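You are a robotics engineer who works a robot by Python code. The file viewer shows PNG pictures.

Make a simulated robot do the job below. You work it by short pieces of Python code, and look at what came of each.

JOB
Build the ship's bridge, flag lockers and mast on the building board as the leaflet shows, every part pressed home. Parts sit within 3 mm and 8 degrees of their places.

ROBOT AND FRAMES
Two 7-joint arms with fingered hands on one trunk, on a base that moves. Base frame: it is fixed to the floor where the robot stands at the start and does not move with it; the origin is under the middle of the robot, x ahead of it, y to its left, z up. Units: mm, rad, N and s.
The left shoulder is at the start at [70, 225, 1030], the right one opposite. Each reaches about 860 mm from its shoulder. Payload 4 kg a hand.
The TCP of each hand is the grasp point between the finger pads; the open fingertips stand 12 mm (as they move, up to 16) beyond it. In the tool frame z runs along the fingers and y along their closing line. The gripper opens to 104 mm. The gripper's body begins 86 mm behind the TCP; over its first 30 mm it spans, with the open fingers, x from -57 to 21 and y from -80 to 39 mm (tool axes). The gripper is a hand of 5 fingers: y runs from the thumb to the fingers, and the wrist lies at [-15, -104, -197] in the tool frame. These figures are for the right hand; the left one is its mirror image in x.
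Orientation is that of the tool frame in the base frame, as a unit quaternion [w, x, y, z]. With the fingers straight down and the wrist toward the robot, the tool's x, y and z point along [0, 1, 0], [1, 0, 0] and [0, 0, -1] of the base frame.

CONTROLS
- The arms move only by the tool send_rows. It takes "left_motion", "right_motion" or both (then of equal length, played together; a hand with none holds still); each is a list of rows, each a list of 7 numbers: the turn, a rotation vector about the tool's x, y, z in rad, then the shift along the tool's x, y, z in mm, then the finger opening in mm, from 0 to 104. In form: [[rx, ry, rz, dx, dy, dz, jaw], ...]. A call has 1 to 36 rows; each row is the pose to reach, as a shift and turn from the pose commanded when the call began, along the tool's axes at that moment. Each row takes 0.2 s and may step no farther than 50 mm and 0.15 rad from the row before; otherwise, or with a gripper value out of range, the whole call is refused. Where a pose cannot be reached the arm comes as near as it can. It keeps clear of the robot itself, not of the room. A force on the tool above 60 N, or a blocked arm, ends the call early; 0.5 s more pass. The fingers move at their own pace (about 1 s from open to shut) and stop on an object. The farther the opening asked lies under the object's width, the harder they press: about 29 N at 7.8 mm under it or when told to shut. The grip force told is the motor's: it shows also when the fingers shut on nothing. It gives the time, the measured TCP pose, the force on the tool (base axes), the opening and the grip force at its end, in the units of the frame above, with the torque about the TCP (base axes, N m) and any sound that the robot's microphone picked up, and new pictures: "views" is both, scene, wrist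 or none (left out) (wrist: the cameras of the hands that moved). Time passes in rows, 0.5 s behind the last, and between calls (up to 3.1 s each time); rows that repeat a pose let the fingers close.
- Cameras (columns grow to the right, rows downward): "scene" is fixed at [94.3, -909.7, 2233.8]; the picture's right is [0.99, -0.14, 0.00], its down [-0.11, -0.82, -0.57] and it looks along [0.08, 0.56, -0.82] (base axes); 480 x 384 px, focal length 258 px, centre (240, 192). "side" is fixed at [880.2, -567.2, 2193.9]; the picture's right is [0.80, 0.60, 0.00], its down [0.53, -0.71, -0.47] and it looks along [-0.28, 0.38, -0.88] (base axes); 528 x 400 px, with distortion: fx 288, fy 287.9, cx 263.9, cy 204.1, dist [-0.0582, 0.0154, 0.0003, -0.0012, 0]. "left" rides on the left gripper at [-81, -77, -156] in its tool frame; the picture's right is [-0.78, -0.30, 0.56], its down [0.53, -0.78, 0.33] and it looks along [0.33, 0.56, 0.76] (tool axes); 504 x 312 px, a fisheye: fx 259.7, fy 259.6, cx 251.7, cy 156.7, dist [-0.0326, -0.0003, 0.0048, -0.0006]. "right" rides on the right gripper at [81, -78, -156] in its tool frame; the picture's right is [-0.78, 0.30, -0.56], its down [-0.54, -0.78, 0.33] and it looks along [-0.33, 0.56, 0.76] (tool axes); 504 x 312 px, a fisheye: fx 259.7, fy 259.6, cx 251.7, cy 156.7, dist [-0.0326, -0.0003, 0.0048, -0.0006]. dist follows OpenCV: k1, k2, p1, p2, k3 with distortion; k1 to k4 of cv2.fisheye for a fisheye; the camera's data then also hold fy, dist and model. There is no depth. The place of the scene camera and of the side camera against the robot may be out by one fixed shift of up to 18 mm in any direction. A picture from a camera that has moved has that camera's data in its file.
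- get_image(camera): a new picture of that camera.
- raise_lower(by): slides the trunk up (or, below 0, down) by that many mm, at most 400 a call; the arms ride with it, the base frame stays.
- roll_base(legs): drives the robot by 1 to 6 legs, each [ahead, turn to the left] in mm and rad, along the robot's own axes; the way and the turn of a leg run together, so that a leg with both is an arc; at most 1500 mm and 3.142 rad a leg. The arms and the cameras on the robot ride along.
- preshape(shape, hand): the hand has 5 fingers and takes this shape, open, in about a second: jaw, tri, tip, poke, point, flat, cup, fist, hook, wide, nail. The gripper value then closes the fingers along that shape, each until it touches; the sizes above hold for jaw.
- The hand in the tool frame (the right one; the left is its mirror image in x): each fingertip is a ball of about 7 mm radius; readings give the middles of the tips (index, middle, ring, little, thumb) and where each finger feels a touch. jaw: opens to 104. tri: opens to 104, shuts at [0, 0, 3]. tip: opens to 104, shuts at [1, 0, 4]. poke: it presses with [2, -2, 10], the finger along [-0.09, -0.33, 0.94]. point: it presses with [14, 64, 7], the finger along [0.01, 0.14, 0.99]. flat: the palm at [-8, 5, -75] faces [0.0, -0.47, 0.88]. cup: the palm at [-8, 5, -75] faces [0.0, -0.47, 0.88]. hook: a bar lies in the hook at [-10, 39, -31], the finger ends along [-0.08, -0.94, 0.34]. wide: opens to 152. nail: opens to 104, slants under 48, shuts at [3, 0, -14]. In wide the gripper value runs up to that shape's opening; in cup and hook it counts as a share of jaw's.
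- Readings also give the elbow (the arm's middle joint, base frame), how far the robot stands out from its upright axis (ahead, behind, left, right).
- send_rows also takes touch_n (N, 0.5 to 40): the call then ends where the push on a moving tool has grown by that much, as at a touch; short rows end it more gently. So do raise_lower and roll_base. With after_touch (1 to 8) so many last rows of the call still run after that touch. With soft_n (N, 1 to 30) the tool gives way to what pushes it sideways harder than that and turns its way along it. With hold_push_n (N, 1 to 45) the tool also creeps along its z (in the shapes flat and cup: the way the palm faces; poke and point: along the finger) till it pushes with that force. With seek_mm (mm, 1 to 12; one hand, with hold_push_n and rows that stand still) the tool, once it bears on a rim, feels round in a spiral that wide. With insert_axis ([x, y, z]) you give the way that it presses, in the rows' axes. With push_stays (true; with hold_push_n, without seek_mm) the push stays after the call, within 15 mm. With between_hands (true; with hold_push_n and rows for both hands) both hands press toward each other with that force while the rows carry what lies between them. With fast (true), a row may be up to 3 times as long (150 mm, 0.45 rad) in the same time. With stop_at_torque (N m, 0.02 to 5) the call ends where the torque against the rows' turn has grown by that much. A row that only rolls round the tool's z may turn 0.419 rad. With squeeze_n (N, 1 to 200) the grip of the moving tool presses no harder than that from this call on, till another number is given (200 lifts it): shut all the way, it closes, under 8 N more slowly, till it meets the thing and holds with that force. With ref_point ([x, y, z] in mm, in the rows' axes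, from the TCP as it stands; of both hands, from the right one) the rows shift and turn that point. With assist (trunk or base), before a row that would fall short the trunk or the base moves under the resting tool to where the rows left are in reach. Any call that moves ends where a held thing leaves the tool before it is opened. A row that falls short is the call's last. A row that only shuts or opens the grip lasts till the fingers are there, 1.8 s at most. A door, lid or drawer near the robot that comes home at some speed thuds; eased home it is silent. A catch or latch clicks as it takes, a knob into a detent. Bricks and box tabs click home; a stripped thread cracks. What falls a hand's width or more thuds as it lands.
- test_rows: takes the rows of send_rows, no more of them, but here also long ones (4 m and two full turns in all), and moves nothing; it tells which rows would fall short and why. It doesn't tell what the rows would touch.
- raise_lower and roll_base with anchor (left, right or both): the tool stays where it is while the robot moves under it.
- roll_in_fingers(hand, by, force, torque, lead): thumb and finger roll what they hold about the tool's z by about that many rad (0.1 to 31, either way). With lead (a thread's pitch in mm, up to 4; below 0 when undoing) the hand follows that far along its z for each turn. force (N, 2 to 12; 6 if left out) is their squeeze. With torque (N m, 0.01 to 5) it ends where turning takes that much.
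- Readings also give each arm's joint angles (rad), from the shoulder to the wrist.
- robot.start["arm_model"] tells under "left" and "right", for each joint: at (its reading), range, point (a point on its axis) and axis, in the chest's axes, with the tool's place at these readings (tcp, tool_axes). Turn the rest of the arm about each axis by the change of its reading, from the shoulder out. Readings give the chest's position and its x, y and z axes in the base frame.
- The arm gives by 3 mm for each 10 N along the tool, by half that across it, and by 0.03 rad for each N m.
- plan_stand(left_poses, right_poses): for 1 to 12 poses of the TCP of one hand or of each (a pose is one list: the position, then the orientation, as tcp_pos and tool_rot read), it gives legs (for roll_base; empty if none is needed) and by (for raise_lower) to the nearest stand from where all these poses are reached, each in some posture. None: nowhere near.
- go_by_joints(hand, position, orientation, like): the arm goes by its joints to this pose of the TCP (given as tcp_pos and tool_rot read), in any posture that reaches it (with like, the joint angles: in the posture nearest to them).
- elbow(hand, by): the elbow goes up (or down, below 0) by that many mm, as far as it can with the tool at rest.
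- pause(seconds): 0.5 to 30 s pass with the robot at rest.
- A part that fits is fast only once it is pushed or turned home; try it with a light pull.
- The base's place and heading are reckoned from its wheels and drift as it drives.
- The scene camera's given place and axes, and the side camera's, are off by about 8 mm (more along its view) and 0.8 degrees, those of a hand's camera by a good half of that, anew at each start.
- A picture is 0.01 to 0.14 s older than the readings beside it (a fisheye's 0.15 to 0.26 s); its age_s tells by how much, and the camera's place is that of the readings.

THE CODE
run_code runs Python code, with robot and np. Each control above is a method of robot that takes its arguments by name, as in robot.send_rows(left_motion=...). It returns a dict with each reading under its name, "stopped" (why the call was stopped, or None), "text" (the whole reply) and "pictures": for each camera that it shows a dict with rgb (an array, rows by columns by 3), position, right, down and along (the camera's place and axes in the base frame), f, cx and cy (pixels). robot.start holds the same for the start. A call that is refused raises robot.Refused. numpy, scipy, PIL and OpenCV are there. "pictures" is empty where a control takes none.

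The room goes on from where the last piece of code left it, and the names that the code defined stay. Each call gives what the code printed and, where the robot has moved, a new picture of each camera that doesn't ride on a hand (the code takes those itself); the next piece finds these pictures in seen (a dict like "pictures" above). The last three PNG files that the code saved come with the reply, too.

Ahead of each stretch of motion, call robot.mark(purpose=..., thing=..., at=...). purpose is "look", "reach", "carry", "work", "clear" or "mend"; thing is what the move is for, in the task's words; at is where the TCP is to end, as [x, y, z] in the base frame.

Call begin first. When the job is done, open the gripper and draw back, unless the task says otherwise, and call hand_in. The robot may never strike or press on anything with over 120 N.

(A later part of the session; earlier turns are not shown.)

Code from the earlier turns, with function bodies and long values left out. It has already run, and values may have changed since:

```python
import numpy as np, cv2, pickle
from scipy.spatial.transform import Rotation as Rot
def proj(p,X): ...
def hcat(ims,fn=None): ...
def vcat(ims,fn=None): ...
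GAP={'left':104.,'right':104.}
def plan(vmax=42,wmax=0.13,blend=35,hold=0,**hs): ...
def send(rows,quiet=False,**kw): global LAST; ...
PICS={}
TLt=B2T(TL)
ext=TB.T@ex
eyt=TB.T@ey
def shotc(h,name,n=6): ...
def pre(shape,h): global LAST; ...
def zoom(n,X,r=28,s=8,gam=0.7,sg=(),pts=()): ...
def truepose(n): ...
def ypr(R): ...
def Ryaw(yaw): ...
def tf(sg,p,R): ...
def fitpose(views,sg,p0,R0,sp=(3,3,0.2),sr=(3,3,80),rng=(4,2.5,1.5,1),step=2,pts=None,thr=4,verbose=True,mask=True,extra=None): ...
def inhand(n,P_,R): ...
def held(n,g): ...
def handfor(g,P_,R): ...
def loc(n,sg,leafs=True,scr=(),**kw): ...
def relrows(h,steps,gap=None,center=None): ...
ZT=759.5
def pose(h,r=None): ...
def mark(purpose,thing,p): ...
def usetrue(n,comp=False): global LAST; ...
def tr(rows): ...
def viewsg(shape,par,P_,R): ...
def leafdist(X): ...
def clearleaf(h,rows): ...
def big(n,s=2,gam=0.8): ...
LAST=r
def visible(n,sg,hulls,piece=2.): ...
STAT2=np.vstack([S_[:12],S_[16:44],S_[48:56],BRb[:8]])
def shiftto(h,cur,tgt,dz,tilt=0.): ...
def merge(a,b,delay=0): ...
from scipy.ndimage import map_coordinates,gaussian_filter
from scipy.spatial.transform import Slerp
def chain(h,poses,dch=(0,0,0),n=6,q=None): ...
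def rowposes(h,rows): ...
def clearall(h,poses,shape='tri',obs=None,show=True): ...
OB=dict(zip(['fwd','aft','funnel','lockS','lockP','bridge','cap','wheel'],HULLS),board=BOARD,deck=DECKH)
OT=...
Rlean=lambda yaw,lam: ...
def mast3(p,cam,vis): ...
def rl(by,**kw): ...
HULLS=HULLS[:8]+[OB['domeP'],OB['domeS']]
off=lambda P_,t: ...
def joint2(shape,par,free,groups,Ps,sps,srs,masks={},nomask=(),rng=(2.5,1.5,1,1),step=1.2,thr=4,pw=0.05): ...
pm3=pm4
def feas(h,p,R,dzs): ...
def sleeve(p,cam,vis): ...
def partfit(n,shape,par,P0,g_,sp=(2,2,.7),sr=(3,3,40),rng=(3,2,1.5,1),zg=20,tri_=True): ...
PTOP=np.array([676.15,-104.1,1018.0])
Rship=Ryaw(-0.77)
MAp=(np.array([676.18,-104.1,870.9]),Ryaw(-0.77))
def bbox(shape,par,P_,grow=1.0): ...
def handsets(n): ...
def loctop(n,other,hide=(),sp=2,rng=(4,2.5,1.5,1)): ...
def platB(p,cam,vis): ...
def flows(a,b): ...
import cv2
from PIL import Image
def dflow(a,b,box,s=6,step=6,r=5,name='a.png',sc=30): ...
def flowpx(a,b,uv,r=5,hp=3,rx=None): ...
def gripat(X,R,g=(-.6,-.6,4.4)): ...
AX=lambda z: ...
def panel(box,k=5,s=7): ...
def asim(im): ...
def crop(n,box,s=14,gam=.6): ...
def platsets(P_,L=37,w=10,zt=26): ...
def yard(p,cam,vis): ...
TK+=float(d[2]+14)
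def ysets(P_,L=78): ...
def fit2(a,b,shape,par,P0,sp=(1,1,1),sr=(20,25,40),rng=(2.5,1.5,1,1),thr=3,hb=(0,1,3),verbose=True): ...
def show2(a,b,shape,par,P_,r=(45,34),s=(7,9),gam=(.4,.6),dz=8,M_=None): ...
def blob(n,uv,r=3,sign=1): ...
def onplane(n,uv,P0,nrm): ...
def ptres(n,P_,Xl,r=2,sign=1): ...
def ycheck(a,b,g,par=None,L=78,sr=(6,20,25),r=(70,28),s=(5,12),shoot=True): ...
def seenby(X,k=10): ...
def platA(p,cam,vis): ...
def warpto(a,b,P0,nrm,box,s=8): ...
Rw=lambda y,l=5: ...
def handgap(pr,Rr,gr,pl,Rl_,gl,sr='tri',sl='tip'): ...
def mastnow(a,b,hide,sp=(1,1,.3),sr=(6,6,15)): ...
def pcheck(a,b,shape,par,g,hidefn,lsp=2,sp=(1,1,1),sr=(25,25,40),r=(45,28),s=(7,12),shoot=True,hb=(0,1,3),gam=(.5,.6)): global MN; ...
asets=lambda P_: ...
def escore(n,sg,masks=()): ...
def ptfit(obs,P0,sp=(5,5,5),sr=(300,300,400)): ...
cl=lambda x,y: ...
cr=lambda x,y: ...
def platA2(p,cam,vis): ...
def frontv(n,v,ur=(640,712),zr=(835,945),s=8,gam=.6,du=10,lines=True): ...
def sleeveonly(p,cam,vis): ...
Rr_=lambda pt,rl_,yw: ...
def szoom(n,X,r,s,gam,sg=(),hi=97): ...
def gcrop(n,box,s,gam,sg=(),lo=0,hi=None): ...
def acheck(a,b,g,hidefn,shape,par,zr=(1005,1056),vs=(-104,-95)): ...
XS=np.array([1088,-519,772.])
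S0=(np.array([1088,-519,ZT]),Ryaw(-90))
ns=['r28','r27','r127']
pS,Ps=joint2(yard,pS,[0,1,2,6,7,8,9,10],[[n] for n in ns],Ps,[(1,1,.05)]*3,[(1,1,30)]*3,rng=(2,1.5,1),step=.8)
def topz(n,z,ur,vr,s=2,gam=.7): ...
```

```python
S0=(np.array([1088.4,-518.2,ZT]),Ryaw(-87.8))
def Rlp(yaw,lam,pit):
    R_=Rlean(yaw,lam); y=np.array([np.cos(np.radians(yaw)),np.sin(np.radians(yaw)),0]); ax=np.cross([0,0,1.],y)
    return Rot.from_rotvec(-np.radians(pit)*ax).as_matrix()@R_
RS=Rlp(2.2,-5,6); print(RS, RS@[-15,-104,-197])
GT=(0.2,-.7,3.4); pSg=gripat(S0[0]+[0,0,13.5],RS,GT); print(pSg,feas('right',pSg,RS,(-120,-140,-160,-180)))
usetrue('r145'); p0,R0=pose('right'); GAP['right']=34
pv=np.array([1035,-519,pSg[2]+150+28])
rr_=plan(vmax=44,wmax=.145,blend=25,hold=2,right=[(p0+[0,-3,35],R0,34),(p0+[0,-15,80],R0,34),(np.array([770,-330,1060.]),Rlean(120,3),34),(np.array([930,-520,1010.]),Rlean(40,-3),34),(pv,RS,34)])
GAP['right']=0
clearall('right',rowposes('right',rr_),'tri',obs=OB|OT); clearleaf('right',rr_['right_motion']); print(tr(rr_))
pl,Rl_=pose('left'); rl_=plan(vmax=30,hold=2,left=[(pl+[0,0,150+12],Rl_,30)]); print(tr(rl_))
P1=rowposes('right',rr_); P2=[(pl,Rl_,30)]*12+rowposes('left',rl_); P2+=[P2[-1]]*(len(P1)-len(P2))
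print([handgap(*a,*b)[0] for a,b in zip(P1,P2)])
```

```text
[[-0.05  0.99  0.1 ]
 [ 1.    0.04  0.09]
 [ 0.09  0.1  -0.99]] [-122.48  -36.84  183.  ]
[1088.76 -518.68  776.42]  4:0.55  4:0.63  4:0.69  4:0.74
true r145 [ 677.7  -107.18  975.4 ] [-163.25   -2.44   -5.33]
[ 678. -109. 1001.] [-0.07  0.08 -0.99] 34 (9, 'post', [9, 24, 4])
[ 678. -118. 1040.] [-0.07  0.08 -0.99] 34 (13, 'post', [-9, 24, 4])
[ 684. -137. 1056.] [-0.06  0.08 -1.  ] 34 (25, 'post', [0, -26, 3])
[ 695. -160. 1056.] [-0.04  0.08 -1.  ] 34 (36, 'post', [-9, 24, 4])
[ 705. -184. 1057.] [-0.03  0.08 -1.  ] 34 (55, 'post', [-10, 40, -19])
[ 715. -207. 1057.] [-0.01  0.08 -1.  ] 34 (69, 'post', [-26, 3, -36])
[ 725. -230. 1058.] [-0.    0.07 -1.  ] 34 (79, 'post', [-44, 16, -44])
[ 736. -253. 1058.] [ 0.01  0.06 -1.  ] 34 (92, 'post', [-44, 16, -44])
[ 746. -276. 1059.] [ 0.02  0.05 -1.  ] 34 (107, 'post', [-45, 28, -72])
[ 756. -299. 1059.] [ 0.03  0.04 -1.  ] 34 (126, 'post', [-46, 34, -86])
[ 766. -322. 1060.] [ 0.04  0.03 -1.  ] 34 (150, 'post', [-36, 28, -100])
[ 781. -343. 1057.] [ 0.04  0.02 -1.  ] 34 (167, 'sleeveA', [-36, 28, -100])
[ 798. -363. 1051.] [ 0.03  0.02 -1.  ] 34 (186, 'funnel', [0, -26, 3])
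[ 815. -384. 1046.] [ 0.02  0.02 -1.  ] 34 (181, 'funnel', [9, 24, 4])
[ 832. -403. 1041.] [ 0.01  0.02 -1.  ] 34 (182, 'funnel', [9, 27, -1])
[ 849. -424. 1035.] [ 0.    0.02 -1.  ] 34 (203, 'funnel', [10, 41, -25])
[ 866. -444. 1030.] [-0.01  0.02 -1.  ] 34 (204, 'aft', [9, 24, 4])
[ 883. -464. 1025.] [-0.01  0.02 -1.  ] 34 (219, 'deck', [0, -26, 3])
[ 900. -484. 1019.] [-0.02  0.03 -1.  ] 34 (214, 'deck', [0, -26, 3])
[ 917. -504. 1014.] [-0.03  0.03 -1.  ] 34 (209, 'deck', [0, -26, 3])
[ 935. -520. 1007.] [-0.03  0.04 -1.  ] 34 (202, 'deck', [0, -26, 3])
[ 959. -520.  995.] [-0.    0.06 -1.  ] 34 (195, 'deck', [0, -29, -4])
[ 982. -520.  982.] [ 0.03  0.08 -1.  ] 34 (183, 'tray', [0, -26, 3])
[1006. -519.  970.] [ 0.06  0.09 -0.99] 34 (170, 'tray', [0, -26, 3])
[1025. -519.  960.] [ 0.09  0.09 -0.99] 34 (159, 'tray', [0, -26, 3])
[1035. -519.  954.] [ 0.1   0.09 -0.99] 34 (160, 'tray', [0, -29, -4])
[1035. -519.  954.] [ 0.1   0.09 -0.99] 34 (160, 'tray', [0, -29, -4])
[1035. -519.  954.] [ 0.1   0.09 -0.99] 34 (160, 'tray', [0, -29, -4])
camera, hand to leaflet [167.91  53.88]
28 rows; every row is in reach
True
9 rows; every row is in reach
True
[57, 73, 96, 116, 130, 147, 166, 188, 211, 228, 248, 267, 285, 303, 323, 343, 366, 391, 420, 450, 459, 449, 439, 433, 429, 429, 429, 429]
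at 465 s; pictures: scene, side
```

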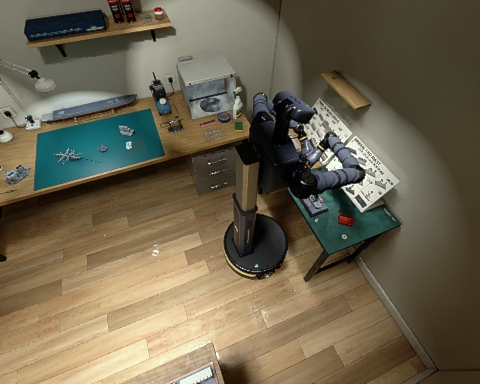

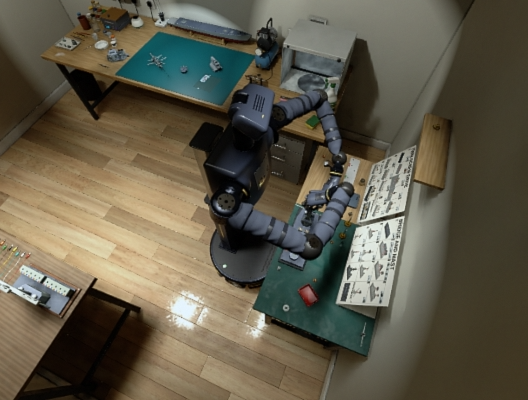

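```python
mark('clear','smaller radar platform',p0+[0,-15,80])
r=send({'right_motion':[[0,0,0,0,0,0,34]]*2})
w=rr_['right_motion']; w.insert(0,[x*.4 for x in w[0][:6]]+[34]); GAP0=dict(GAP)
mark('reach','short yard',pv-[0,0,150])
r=send(merge(rr_,rl_,delay=12))
r=pre('tip','right')
r=rl(-150); TK-=150
shotc('right','r146',4); shotc('left','l127',4)
print(GAP,LAST['right_fingertips'])
S1=fitpose(['r146'],viewsg(yard,pS,*S0),*S0,sp=(5,5,.05),sr=(1,1,40),rng=(7,5,3,2,1),step=1.)
vcat([hcat([big('r146',1.5),zoom('r146',S0[0]+[0,0,10],70,4,.8,sg=tf(viewsg(yard,pS,*S1)('r146'),*S1))]),crop('l127',(90,0,390,170),4,.6)],'a.png')
```

```text
t 466.4 stopped  
  right T [ 680.46 -109.15  976.  ] ypr [-163.45   -2.46   -5.59] F [ 0.13 -0.66 -0.8 ] Fm [-0.16 -0.16  0.31] gap 35.0 grip 0.0 q [1.347, 0.052, -1.641, 1.463, 2.016, -1.693, -2.035] 
   touch None
t 472.4 stopped  
  right T [1033.05 -521.62  953.2 ] ypr [ 2.06 -5.78  5.11] F [ 0.15  0.17 -0.4 ] Fm [ 0.44  0.1  -0.03] gap 34.8 grip 0.2 q [1.422, 0.866, -1.792, 1.157, 1.4, -0.489, 0.429] 
   touch None
  left T [ 773.3  -12.3 1090.3] ypr [-125.83   -0.26   45.99] F [-0.37 -0.21  0.7 ] Fm [ 0.04  0.05 -0.39] gap 28.9 grip 0.1 q [1.353, 1.279, -1.47, 2.166, -0.986, 0.735, 1.225] 
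   touch None
None 102.1 [[0.9, 57.3, 3.1], [-8.6, -3.9, -41.6], [-24.8, -6.4, -54.7], [-36.9, -8.0, -62.3], [0.0, -58.9, 1.4]]
t 475.8 stopped  
  left T [774.07 -12.92 941.2 ] ypr [-125.89   -0.11   45.96] F [-0.32 -0.02  0.1 ] Fm  gap 28.9 grip 0.1 q [1.395, 1.281, -1.511, 2.166, -0.972, 0.728, 1.216] 
   touch None
  right T [1031.95 -522.25  803.5 ] ypr [ 2.06 -5.78  5.11] F [0.05 0.19 0.7 ] Fm  gap 101.3 grip 0.0 q [1.433, 0.866, -1.812, 1.161, 1.405, -0.483, 0.435] 
   touch None
None ['trunk travel left (down, up): [-625.0, 315.0]', 'chest position: [361.8, -62.9, 1128.0]']
{'left': 30.0, 'right': 104.0} [[1.1, 55.3, 3.3], [-8.1, -4.2, -46.7], [-24.8, -6.4, -54.7], [-36.9, -8.0, -62.3], [0.0, -58.9, 1.4]]
pose [1090.02 -519.9   759.5 ] ypr [-88.1    0.     0.01] d [ 1.62 -1.7   0.    0.03 -0.11 -5.27] sd [0.08 0.08 0.05 1.   1.   2.37] [(228, 0.2)]
at 476 s; pictures: scene, side, a.png
```

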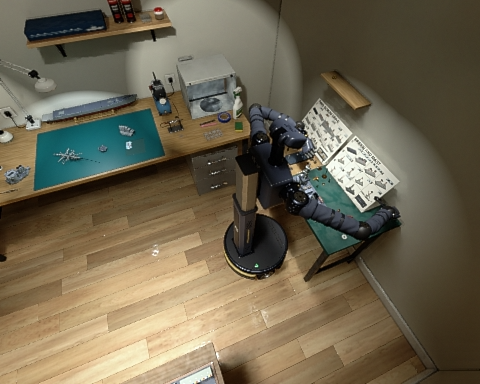

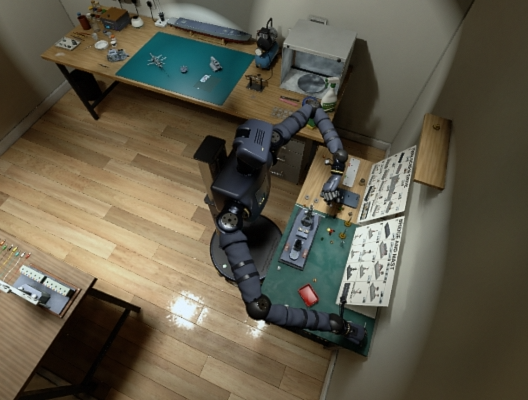

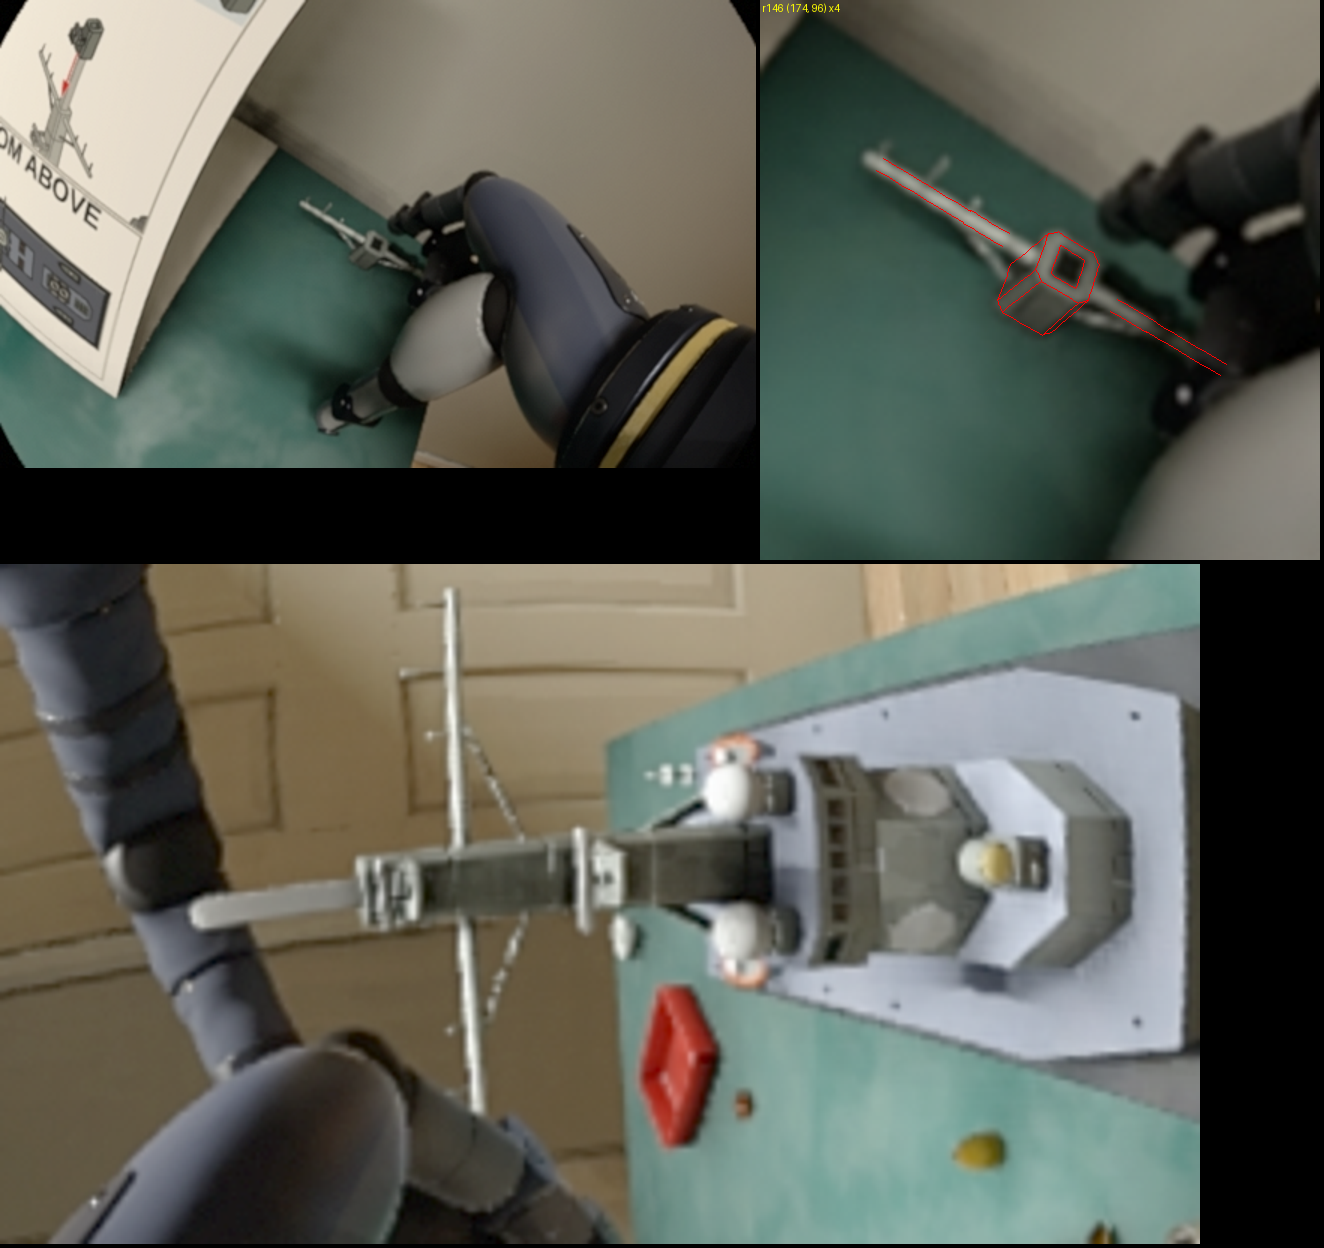

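```python
loc('r146',visible('r146',STAT2,HULLS),True,sp=2,rng=(4,2.5,1.5,1))
S1=fitpose(['r146'],viewsg(yard,pS,*S0),*S0,sp=(5,5,.05),sr=(1,1,40),rng=(5,3,2,1),step=1.)
usetrue('r146'); p0,R0=pose('right'); pSg=gripat(S1[0]+[0,0,14.2],R0,GT); d=pSg-p0; print(d)
st=[([d[0]*a,d[1]*a,d[2]*b],None,g) for a,b,g in ((.1,0,70),(.3,0,40),(.55,.03,26),(.78,.08,26),(.93,.18,26),(1,.36,26),(1,.6,26),(1,.82,26),(1,1,26),(1,1,26))]
rows=relrows('right',st); print(tr(rows)); clearleaf('right',rows['right_motion'])
mark('reach','short yard',pSg)
r=send(rows,touch_n=2.5)
shotc('right','r147',4); loc('r147',visible('r147',STAT2,HULLS),True,sp=2,rng=(4,2.5,1.5,1))
S2_,g_=partfit('r147',yard,pS,S1,26,sp=(3,3,.3),sr=(1,1,30),zg=14,rng=(4,2.5,1.5,1))
vcat([hcat([big('r147',1.4),zoom('r147',S0[0]+[0,0,12],55,6,.6,sg=tf(viewsg(yard,pS,*S2_)('r147'),*S2_))])],'a.png')
```

```text
loc r146 leaf 4 screws 0 edges 0 None shift [-0.92  0.64 -1.74] [-2.39  0.86  1.6 ] tcp true [1032.31 -521.55  800.78] read [1031.95 -522.25  803.5 ] [1033.28 -521.95  802.45]
pose [1087.63 -518.87  759.5 ] ypr [-87.88   0.     0.01] d [-0.77 -0.67 -0.    0.03 -0.09 -1.39] sd [0.08 0.08 0.05 1.   1.   2.36] [(222, 0.18)]
true r146 [1032.31 -521.55  800.78] [ 2.06 -5.76  4.82]
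[ 55.7    2.21 -23.65]
10 rows; every row is in reach
True
camera, hand to leaflet [40.23 72.6 ]
t 479.2 stopped  
  right T [1090.04 -518.97  778.8 ] ypr [ 2.07 -5.69  5.04] F [-0.57 -0.57  0.2 ] Fm  gap 25.1 grip 0.1 q [1.309, 0.62, -1.637, 0.703, 1.682, -0.518, 0.012] 
   touch None
loc r147 leaf 0 screws 0 edges 0 None shift [0. 0. 0.] [-0. -0. -0.] tcp true [1090.05 -520.03  778.71] read [1090.04 -518.97  778.8 ] [1090.06 -520.03  778.71]
pose [1086.86 -517.75  759.62] ypr [-88.17   0.01  -0.01] d [-0.77  1.12  0.12  0.07  0.26 -5.05] sd [0.17 0.12 0.28 1.   0.99 1.74] [(307, 0.16)]
grip point in hand [ 1.97 -3.61  4.94] axis [ 0.09  0.1  -0.99] x [-0.01  0.99  0.1 ]
at 479 s; pictures: scene, side, a.png
```

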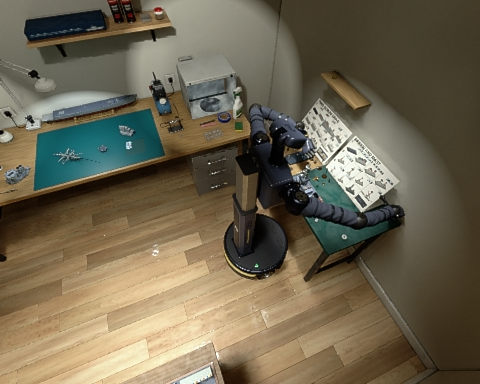

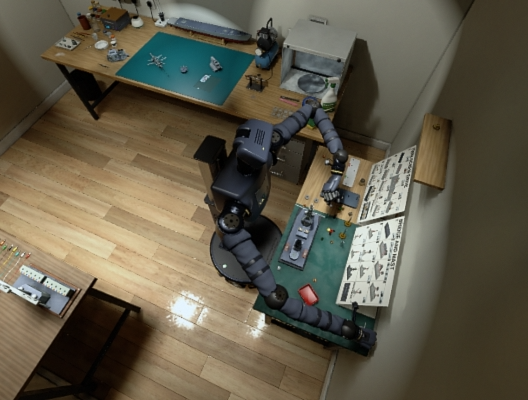

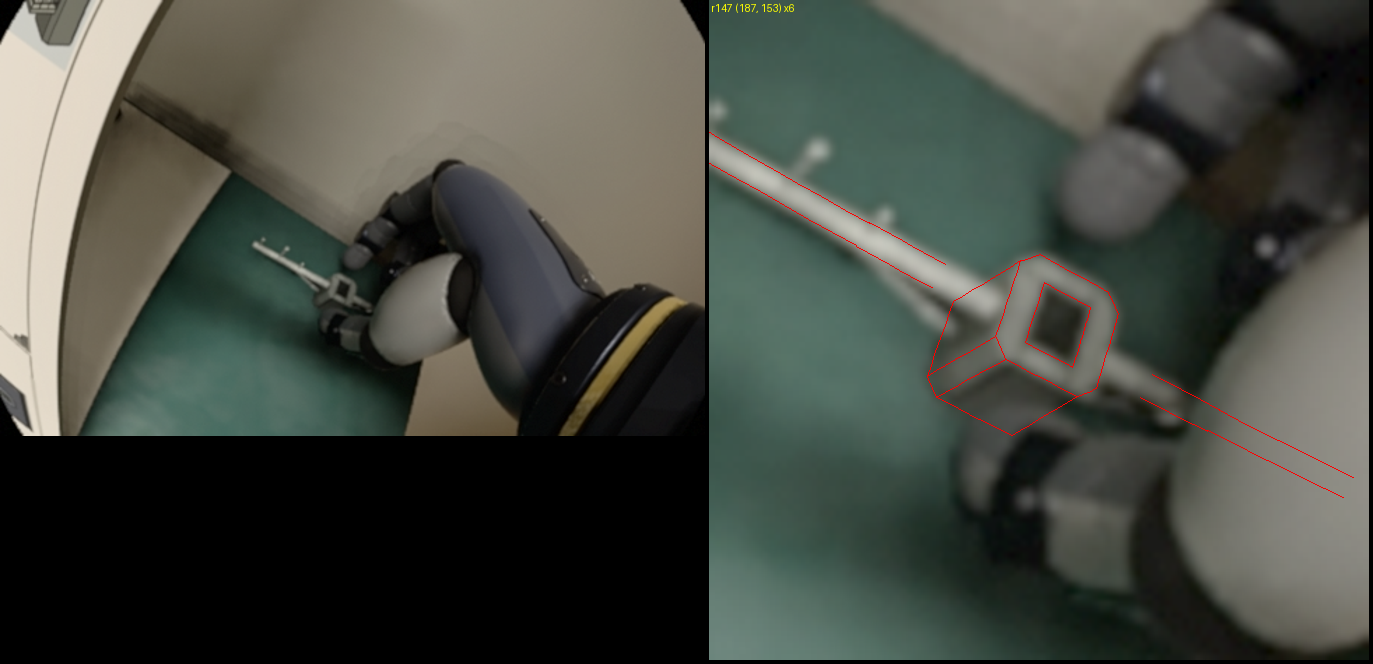

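```python
PICS['r147']['position']=PICS['r147']['position']+[-.9,.5,-1.5]
S2_,g_=partfit('r147',yard,pS,S2_,26,sp=(3,3,.3),sr=(1,1,30),zg=14,rng=(3,2,1.5,1))
usetrue('r147'); p0,R0=pose('right'); d=gripat(S2_[0]+[0,0,14],R0,GT)-p0; d[2]=max(d[2],-1); print(d)
r=send(relrows('right',[(d*.6,None,24),(d,None,22),(d,None,22)]),touch_n=2.5)
r=send({'right_motion':[[0,0,0,0,0,0,0]]*2},squeeze_n=7)
shotc('right','r148',4); PICS['r148']['position']=PICS['r148']['position']+[-.9,.5,-1.5]
S3,gS=partfit('r148',yard,pS,S2_,PICS['r148']['gap'],sp=(2,2,.4),sr=(10,10,60),zg=14,rng=(3,2,1.5,1))
vcat([hcat([zoom('r148',S0[0]+[0,8,12],60,6,.6,sg=tf(viewsg(yard,pS,*S3)('r148'),*S3) if o else ()) for o in (1,0)])],'a.png')
```

```text
pose [1085.07 -516.65  759.62] ypr [-88.19   0.01  -0.03] d [-1.79  1.09  0.    0.11  0.29 -0.45] sd [0.17 0.12 0.28 0.99 0.99 1.74] [(314, 0.18)]
grip point in hand [ 2.73 -4.31  3.42] axis [ 0.09  0.1  -0.99] x [-0.01  0.99  0.1 ]
true r147 [1089.15 -519.53  777.21] [ 2.06 -5.85  5.04]
[-3.71  2.39 -0.17]
t 479.9 stopped  
  right T [1085.29 -517.37  778.5 ] ypr [ 2.06 -5.78  5.11] F [ 1.1  -0.92  0.3 ] Fm  gap 22.3 grip 0.1 q [1.316, 0.641, -1.658, 0.75, 1.651, -0.508, 0.063] 
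   touch None
t 481.1 stopped  
  right T [1085.27 -517.46  778.3 ] ypr [ 2.06 -5.78  5.11] F [ 0.68 -0.18 -0.2 ] Fm [-0.1   0.14  0.28] gap 11.4 grip 6.7 q [1.316, 0.641, -1.658, 0.75, 1.653, -0.508, 0.061] 
   touch [[0.8, 8.4, 3.4], None, None, None, [-0.5, -8.7, 3.5]]
pose [1084.24 -517.99  759.68] ypr [-86.7   -0.26   0.34] d [-0.83 -1.34  0.06 -4.44 -6.68 26.02] sd [0.25 0.19 0.36 6.86 7.28 4.24] [(279, 0.16)]
grip point in hand [-1.49 -0.37  4.05] axis [ 0.09  0.09 -0.99] x [0.01 1.   0.09]
at 481 s; pictures: scene, side, a.png
```

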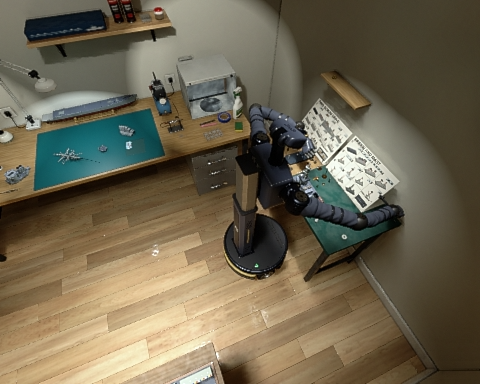

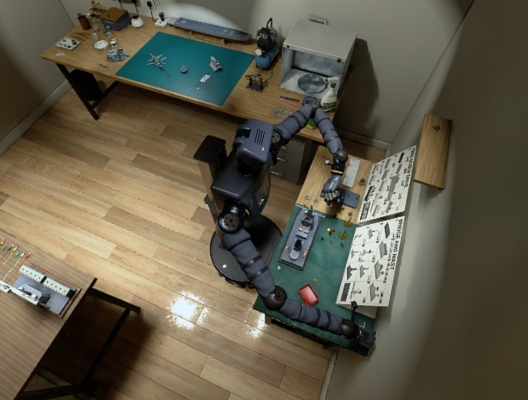

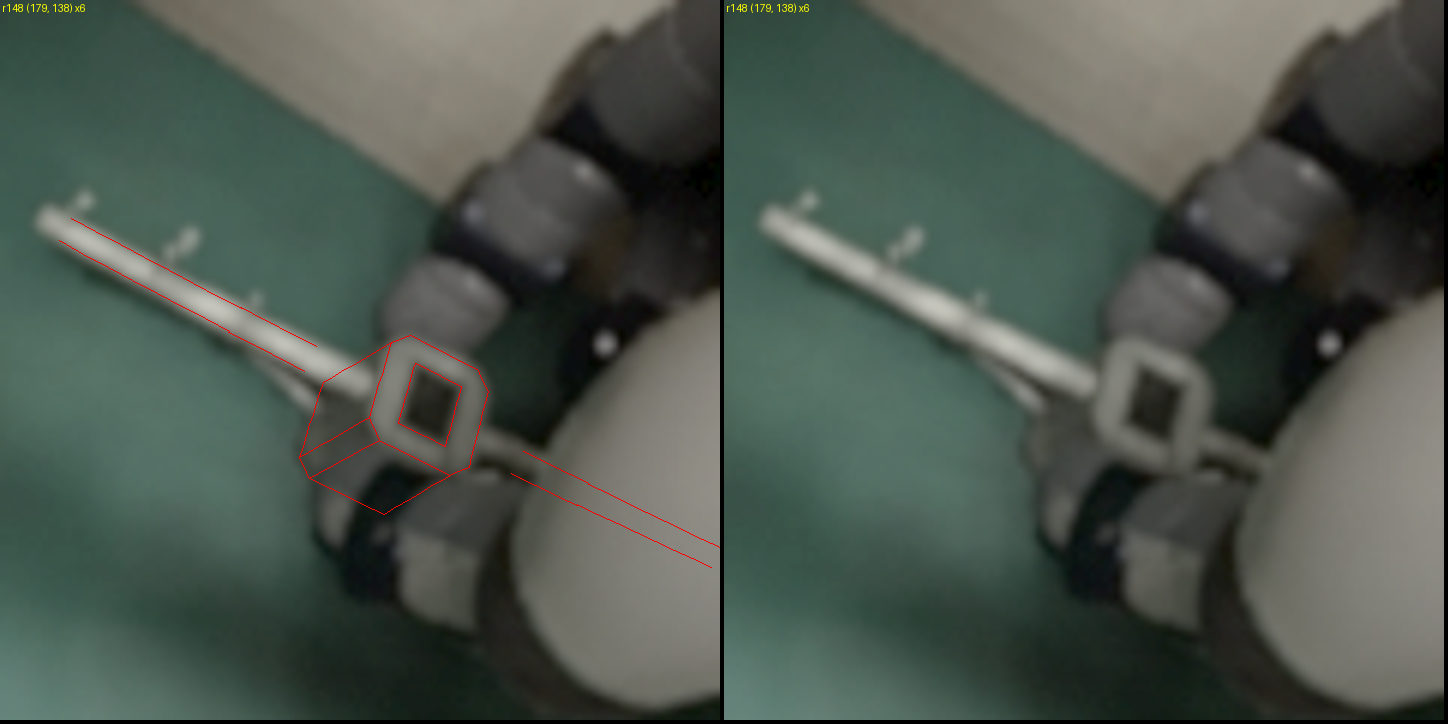

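```python
usetrue('r148'); p0,R0=pose('right')
pH,RH=handfor(gS,PTOP+[0.5,0,12],Rship); print(pH,ypr(RH)); Rm=Slerp([0,1],Rot.from_matrix([R0,RH]))
rows=plan(vmax=42,wmax=.13,blend=30,hold=2,right=[(p0+[-14,-3,32],R0,0),(np.array([960,-525,890.]),Rm(.25).as_matrix(),0),(np.array([790,-380,1030.]),Rm(.85).as_matrix(),0),(pH+[10,-50,22],RH,0),(pH,RH,0)])
print(len(rows['right_motion'])); clearall('right',rowposes('right',rows),'tip',obs=OB|OT); clearleaf('right',rows['right_motion']); print(tr(rows))
print('yard end to leaflet',min(leafdist(p+R@(gS[0]+gS[1]@[0,s*56,16]))[0] for p,R,g in rowposes('right',rows) for s in(-1,1)))
for dz in (0,-55): print(handgap(pH+[0,0,dz],RH,16,*pose('left'),30,'tip'))
for c in chain('right',[(p,R) for p,R,g in [(p0,R0,0)]+rowposes('right',rows)[2::3]],n=2): print(c)
```

```text
true r148 [1084.07 -516.81  777.86] [ 2.05 -5.69  5.02]
[ 675.54 -104.08 1048.19] [87.96 -5.33  5.27]
22
[1075. -519.  798.] [ 0.1   0.09 -0.99] 0 (25, 'table', [0, -13, 3])
[1050. -521.  825.] [ 0.09  0.1  -0.99] 0 (52, 'table', [0, -13, 3])
[1016. -522.  849.] [ 0.08  0.11 -0.99] 0 (76, 'table', [0, -13, 3])
[ 983. -524.  873.] [ 0.06  0.11 -0.99] 0 (100, 'table', [0, -13, 3])
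[ 953. -519.  896.] [ 0.05  0.12 -0.99] 0 (97, 'tray', [0, -13, 3])
[ 929. -498.  916.] [ 0.03  0.13 -0.99] 0 (117, 'tray', [0, -13, 3])
[ 905. -478.  936.] [ 0.02  0.13 -0.99] 0 (136, 'tray', [0, -13, 3])
[ 881. -457.  955.] [-0.    0.13 -0.99] 0 (149, 'deck', [0, -13, 3])
[ 857. -437.  975.] [-0.02  0.13 -0.99] 0 (169, 'deck', [0, -13, 3])
[ 832. -416.  995.] [-0.04  0.12 -0.99] 0 (169, 'aft', [0, 11, 4])
[ 808. -396. 1015.] [-0.05  0.12 -0.99] 0 (173, 'funnel', [4, 23, -10])
[ 786. -371. 1031.] [-0.06  0.11 -0.99] 0 (165, 'funnel', [0, -13, 3])
[ 769. -335. 1038.] [-0.07  0.11 -0.99] 0 (167, 'sleeveY', [12, 46, -76])
[ 752. -298. 1045.] [-0.07  0.11 -0.99] 0 (134, 'sleeveA', [11, 43, -61])
[ 735. -261. 1051.] [-0.08  0.1  -0.99] 0 (102, 'post', [12, 46, -76])
[ 718. -225. 1058.] [-0.08  0.1  -0.99] 0 (71, 'post', [10, 38, -32])
[ 701. -188. 1064.] [-0.09  0.1  -0.99] 0 (51, 'post', [4, 23, -10])
[ 686. -151. 1068.] [-0.09  0.1  -0.99] 0 (39, 'post', [0, 11, 4])
[ 679. -121. 1056.] [-0.09  0.1  -0.99] 0 (25, 'post', [0, -13, 3])
[ 676. -104. 1048.] [-0.09  0.1  -0.99] 0 (17, 'post', [0, -13, 3])
[ 676. -104. 1048.] [-0.09  0.1  -0.99] 0 (17, 'post', [0, -13, 3])
[ 676. -104. 1048.] [-0.09  0.1  -0.99] 0 (17, 'post', [0, -13, 3])
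camera, hand to leaflet [58.69 47.59]
22 rows; every row is in reach
True
yard end to leaflet 43.74508501323474
(59, [6.0, 31.0, -17.0], [36.0, 28.0, -100.0])
(39, [-10.0, 41.0, -65.0], [36.0, 28.0, -100.0])
(0.0, (4, 0.99), array([ 0.98,  0.85, -0.85,  1.21,  1.24, -0.92, -0.03]), array([ 596., -622., 1013.]))
(0.0, (6, 0.94), array([ 0.99,  1.08, -0.83,  1.52,  1.58, -1.07, -0.29]), array([ 546., -667., 1047.]))
(0.0, (6, 0.79), array([ 1.14,  1.15, -0.91,  1.72,  1.84, -1.22, -0.46]), array([ 539., -677., 1077.]))
(0.0, (4, 0.64), array([ 1.35,  1.12, -1.02,  1.87,  2.05, -1.35, -0.54]), array([ 556., -672., 1105.]))
(0.0, (4, 0.46), array([ 1.46,  0.93, -1.07,  2.05,  1.99, -1.27, -0.26]), array([ 611., -636., 1114.]))
(0.0, (4, 0.41), array([ 1.57,  0.62, -1.14,  2.1 ,  1.89, -1.2 ,  0.01]), array([ 679., -560., 1136.]))
(0.0, (4, 0.41), array([ 1.57,  0.49, -1.21,  2.09,  1.77, -1.14,  0.11]), array([ 700., -522., 1135.]))
at 481 s; pictures: scene, side
```

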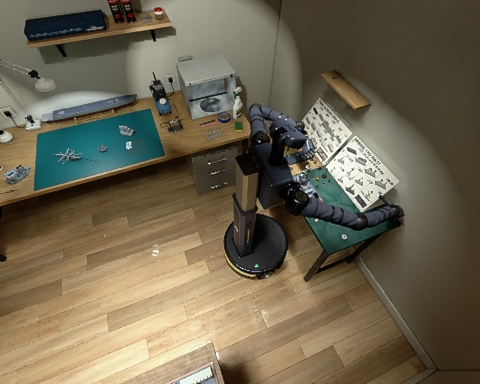

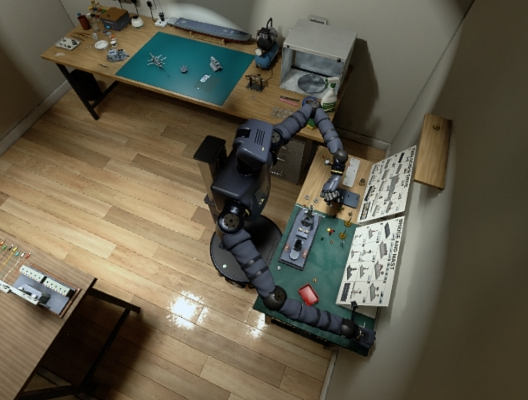

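```python
mark('carry','short yard',pH)
w=rows['right_motion']; w.insert(0,[x*.35 for x in w[0][:6]]+[0])
r=send(rows)
shotc('right','r149',4); shotc('left','l128',4)
ssets=lambda P_:[np.array([P_[0]+P_[1]@[a,b,c] for a in(-10,10) for b in(-10,10) for c in(-1,20)]),np.array([P_[0]+P_[1]@[a,b,c] for a in(-3,3) for b in(-58,58) for c in(6,26)])]
hide=ssets(held('r149',gS)); loctop('r149','l128',hide,4,(5,3,2,1.5,1)); hide=ssets(held('r149',gS)); loctop('l128','r149',hide,3,(4,3,2,1.5,1))
H_=held('r149',gS); print('held',off(H_,(PTOP,Rship)))
Sh=fit2('r149','l128',yard,pS,H_,sr=(20,40,50),rng=(3,2,1.5,1),hb=(0,3)); print(off(Sh,(PTOP,Rship)))
def show3(a,b,shape,par,P_,zr=(1005,1056),ur=(640,712),bx=(165,150,285,240)):
    sgb=np.vstack([tf(viewsg(shape,par,*P_)(a),*P_),tf(viewsg(mast3,pm3,*MAp)(a),*MAp)])
    vcat([hcat([frontv(b,-104,ur,zr,10,.8,5,1),zoom(b,P_[0]+[0,0,8],43,6,.6,sg=tf(viewsg(shape,par,*P_)(b),*P_))]),hcat([gcrop(a,np.array(bx),6,.6,s_) for s_ in (sgb,())])],'a.png')
show3('r149','l128',yard,pS,Sh)
```

```text
t 485.9 stopped  
  right T [ 676.19 -104.67 1048.  ] ypr [87.44 -5.42  5.17] F [0.75 0.11 0.  ] Fm [-0.06  0.12  0.  ] gap 11.1 grip 7.3 q [1.845, 0.543, -1.513, 2.1, 1.937, -0.881, 0.04] 
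   touch [[1.1, 7.9, 4.2], None, None, None, [0.0, -8.5, 3.2]]
loc r149 leaf 2 screws 5 edges 186 0.19 shift [-1.83  1.81  1.14] [-3.73  0.42  0.74] tcp true [ 675.58 -101.95 1047.  ] read [ 676.19 -104.67 1048.  ] [ 677.55 -103.2  1046.22]
loc l128 leaf 6 screws 7 edges 225 0.21 shift [-1.99  1.05 -1.01] [ 2.54 -0.31  2.26] tcp true [772.77 -12.57 940.23] read [774.71 -12.47 940.8 ] [774.35 -13.99 941.63]
held (array([ 0.57,  2.07, 10.82]), array([-0.14, -0.08, -0.56]))
pose [ 676.17 -102.32 1029.53] ypr [-1.11  1.11 -0.91] d [ -0.55  -0.3    0.72 -13.    21.23   3.96] sd [0.07 0.14 0.07 8.25 2.2  1.98] [(319, 0.29), (118, 0.3)]
(array([ 0.02,  1.78, 11.53]), array([-0.89,  1.13, -0.33]))
at 486 s; pictures: scene, side, a.png
```

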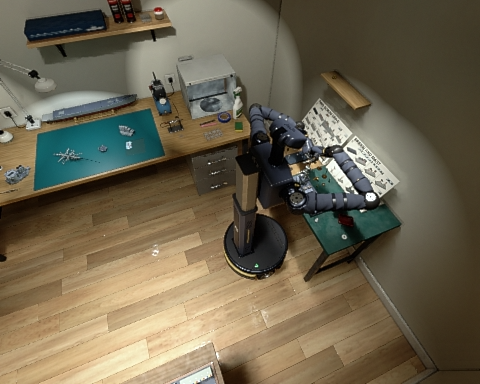

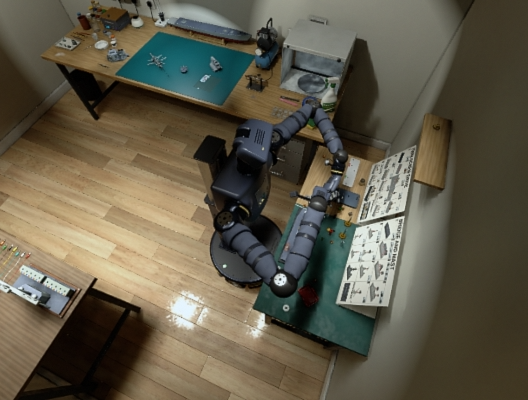

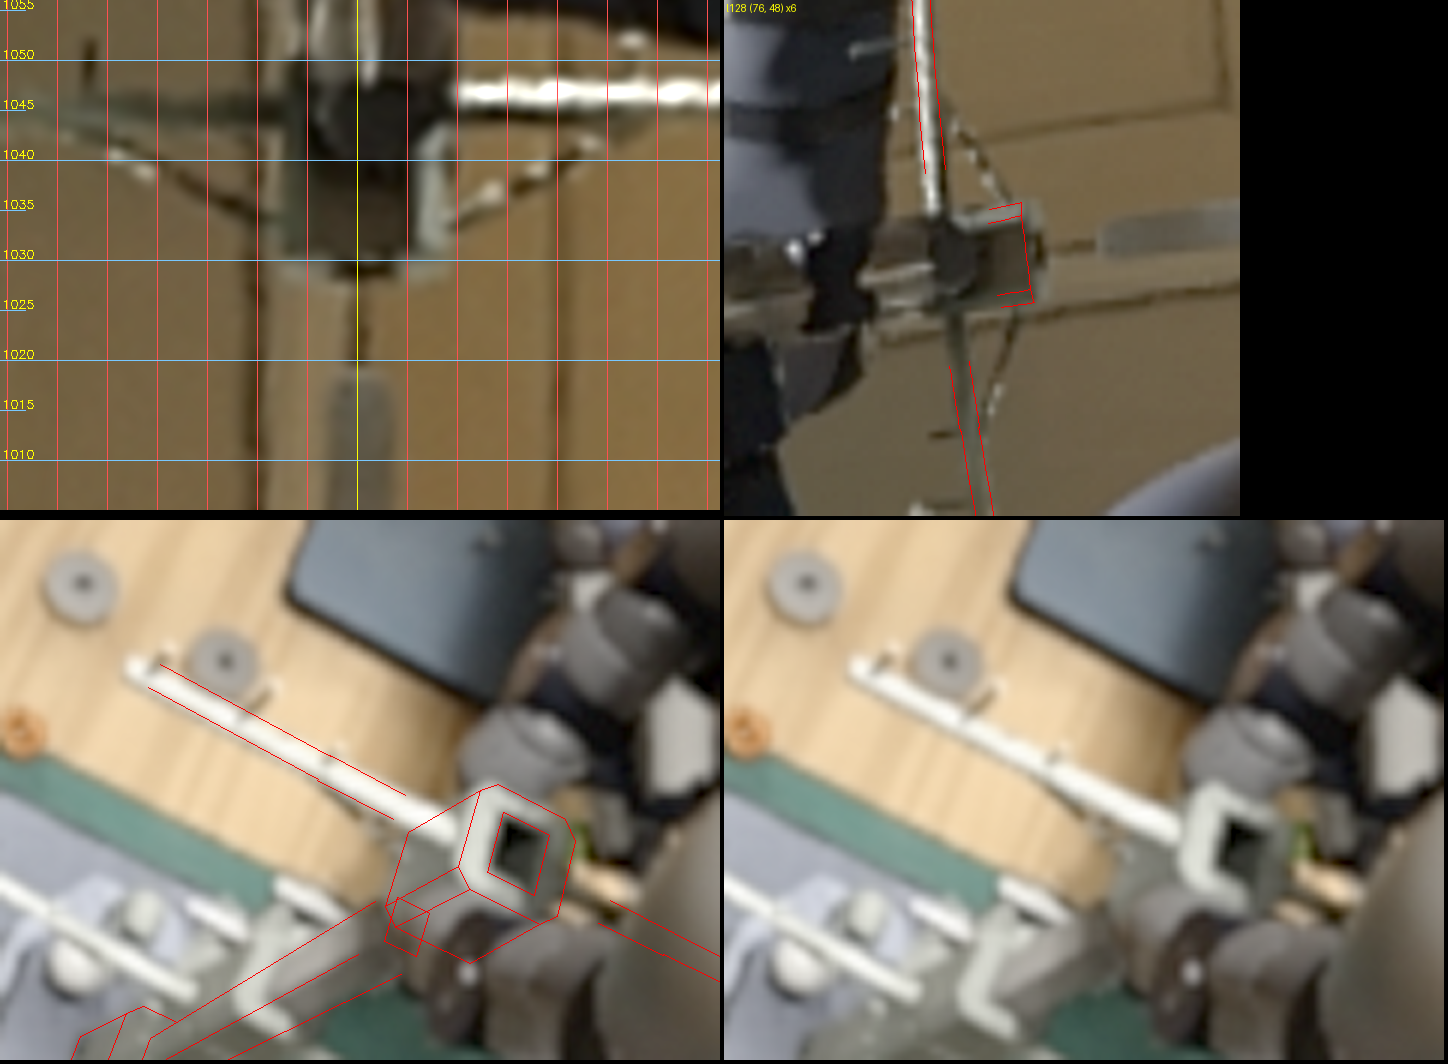

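```python
Sh=(Sh[0],Rot.from_rotvec(np.radians([.4,-.4,0])).as_matrix()@Sh[1]); gS=inhand('r149',*Sh); usetrue('r149')
r=shiftto('right',Sh,(PTOP+[-.1,0,0],Rship),3,tilt=1)
def scheck(a,b,g,shape,par,hidefn,zr=(1005,1056),sr=(10,20,25),hb=(0,3),**kw):
    shotc('right',a,4); shotc('left',b,4)
    hide=hidefn(held(a,g)); loctop(a,b,hide,2,(3,2,1.5,1)); hide=hidefn(held(a,g)); loctop(b,a,hide,2,(3,2,1.5,1))
    H_=held(a,g); print('held',off(H_,(PTOP,Rship)))
    P_=fit2(a,b,shape,par,H_,sr=sr,rng=(2,1.5,1,1),hb=hb); print('fit',off(P_,(PTOP,Rship))); show3(a,b,shape,par,P_,zr,**kw); return P_
Sh=scheck('r150','l129',gS,yard,pS,ssets)
```

```text
true r149 [ 675.58 -101.95 1047.  ] [87.41 -5.19  5.18]
shift [-0.12 -1.78 -8.53] turn [ 0.49 -0.73  0.33]
t 487.0 stopped  
  right T [ 676.34 -106.78 1039.2 ] ypr [88.15 -6.06  4.38] F [ 0.07 -0.12  0.2 ] Fm [ 0.01 -0.34  0.21] gap 11.1 grip 7.0 q [1.827, 0.555, -1.522, 2.119, 1.909, -0.86, 0.03] 
   touch [[0.1, 8.5, 4.2], None, None, None, [0.5, -8.4, 3.1]]
loc r150 leaf 2 screws 4 edges 192 0.16 shift [-0.67  1.8   0.2 ] [-3.22  0.07 -2.24] tcp true [ 676.07 -104.   1039.47] read [ 676.34 -106.78 1039.2 ] [ 676.54 -105.11 1039.58]
loc l129 leaf 6 screws 7 edges 219 0.21 shift [-2.06  0.4  -0.35] [ 4.36 -0.69  1.95] tcp true [772.69 -12.83 940.54] read [774.69 -12.16 940.7 ] [774.37 -13.65 941.56]
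held (array([ 0.72, -0.12,  4.01]), array([0.01, 0.01, 0.19]))
pose [ 677.31 -104.01 1021.64] ypr [-1.32 -0.54 -0.34] d [  0.43   0.2   -0.36  -6.27  -9.37 -12.89] sd [0.07 0.12 0.06 6.82 1.91 1.94] [(298, 0.3), (135, 0.3)]
fit (array([1.16, 0.09, 3.64]), array([-0.35, -0.53, -0.55]))
at 487 s; pictures: scene, side, a.png
```

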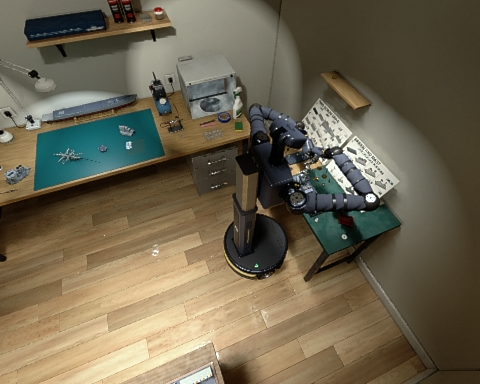

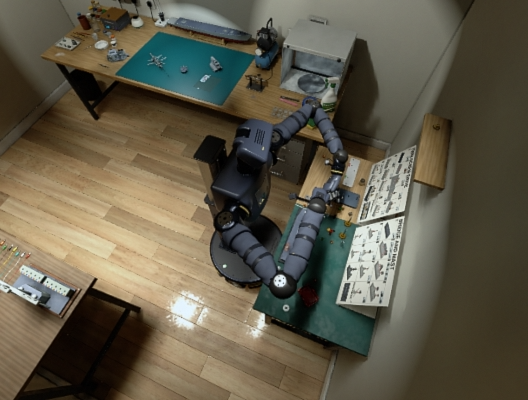

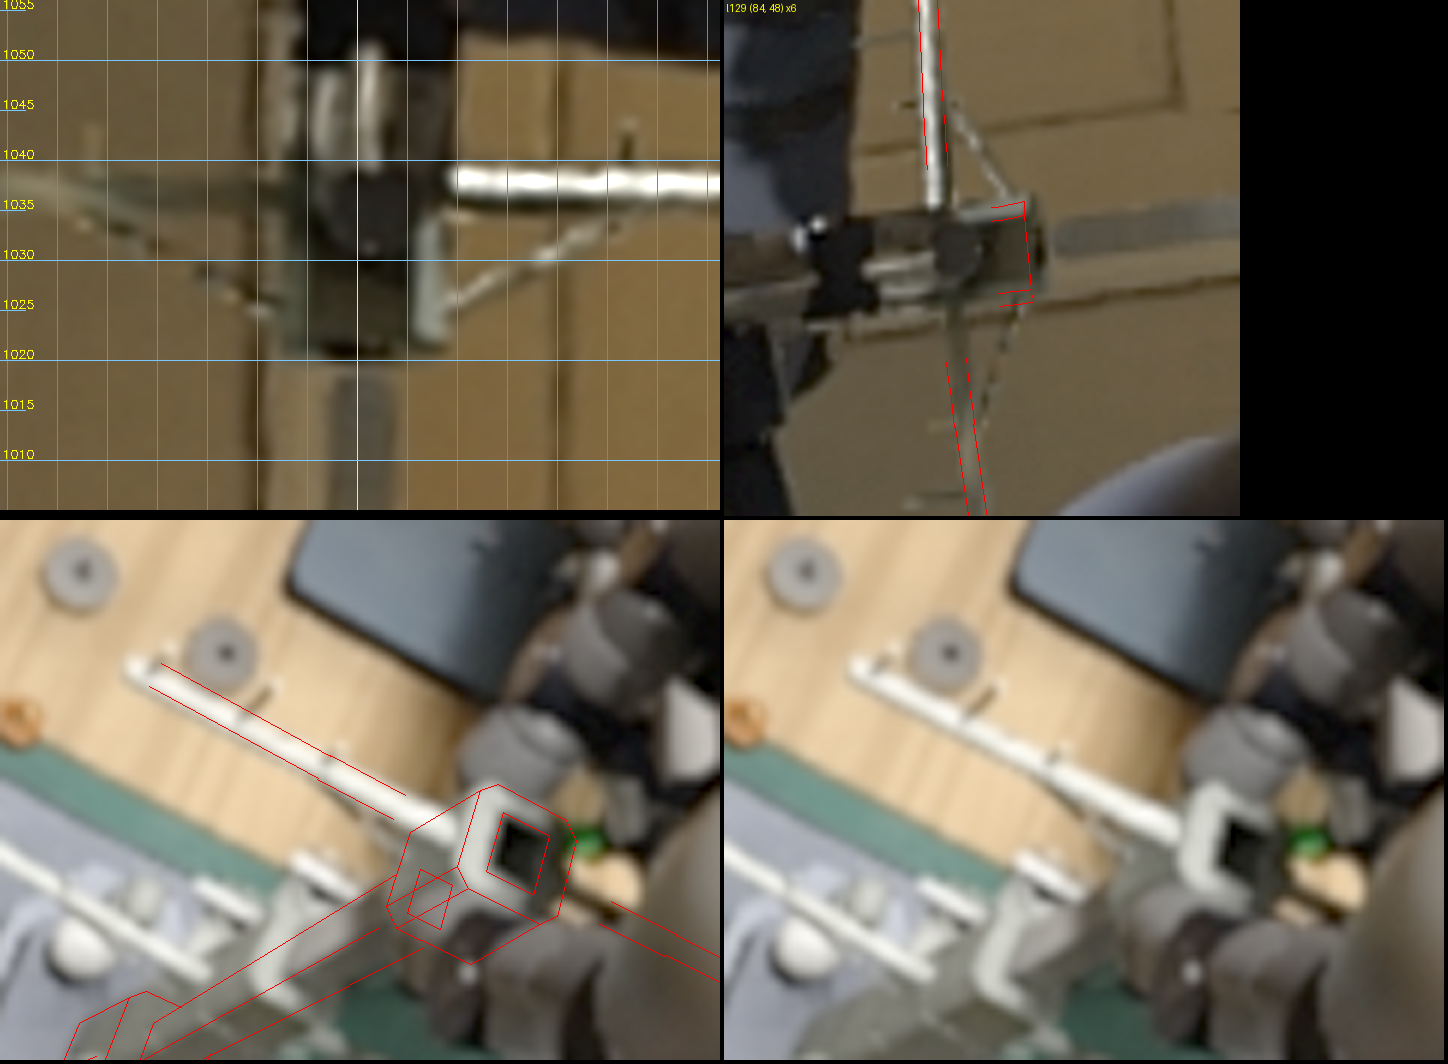

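```python
usetrue('r150'); gS=inhand('r150',Sh[0]-[.6,0,0],Sh[1])
mark('carry','short yard',pose('right')[0]+[0,0,-46])
r=send(relrows('right',[([-.35,0,-z],None) for z in [1.0]+list(np.arange(2.4,19,1.8))]),touch_n=1.6)
Sh=scheck('r151','l130',gS,yard,pS,ssets,zr=(990,1041))
```

```text
true r150 [ 676.07 -104.   1039.47] [87.99 -5.73  4.48]
t 489.5 stopped  
  right T [ 676.13 -105.27 1022.2 ] ypr [88.15 -6.06  4.38] F [-0.29  0.08 -0.1 ] Fm  gap 9.3 grip 6.9 q [1.799, 0.552, -1.548, 2.129, 1.862, -0.836, 0.038] 
   touch [[0.7, 7.8, 3.9], None, None, None, [0.9, -8.1, 4.2]]
loc r151 leaf 1 screws 3 edges 193 0.19 shift [-0.9  -0.57  1.36] [-2.06  2.63 -1.66] tcp true [ 676.64 -103.06 1023.96] read [ 676.13 -105.27 1022.2 ] [ 677.8  -102.03 1022.97]
loc l130 leaf 6 screws 7 edges 215 0.19 shift [-1.76  0.2  -0.18] [ 4.75 -0.07  1.78] tcp true [772.82 -13.02 940.6 ] read [774.69 -12.16 940.7 ] [774.27 -13.65 941.57]
held (array([  1.09,   1.06, -11.87]), array([-0.23, -0.4 , -0.58]))
pose [ 676.86 -102.88 1005.74] ypr [-1.47  0.55 -0.03] d [-0.38  0.16 -0.39  3.75 16.68 -2.15] sd [0.07 0.12 0.06 6.58 1.96 2.11] [(262, 0.3), (155, 0.36)]
fit (array([  0.71,   1.22, -12.26]), array([-0.02,  0.55, -0.7 ]))
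at 490 s; pictures: scene, side, a.png
```

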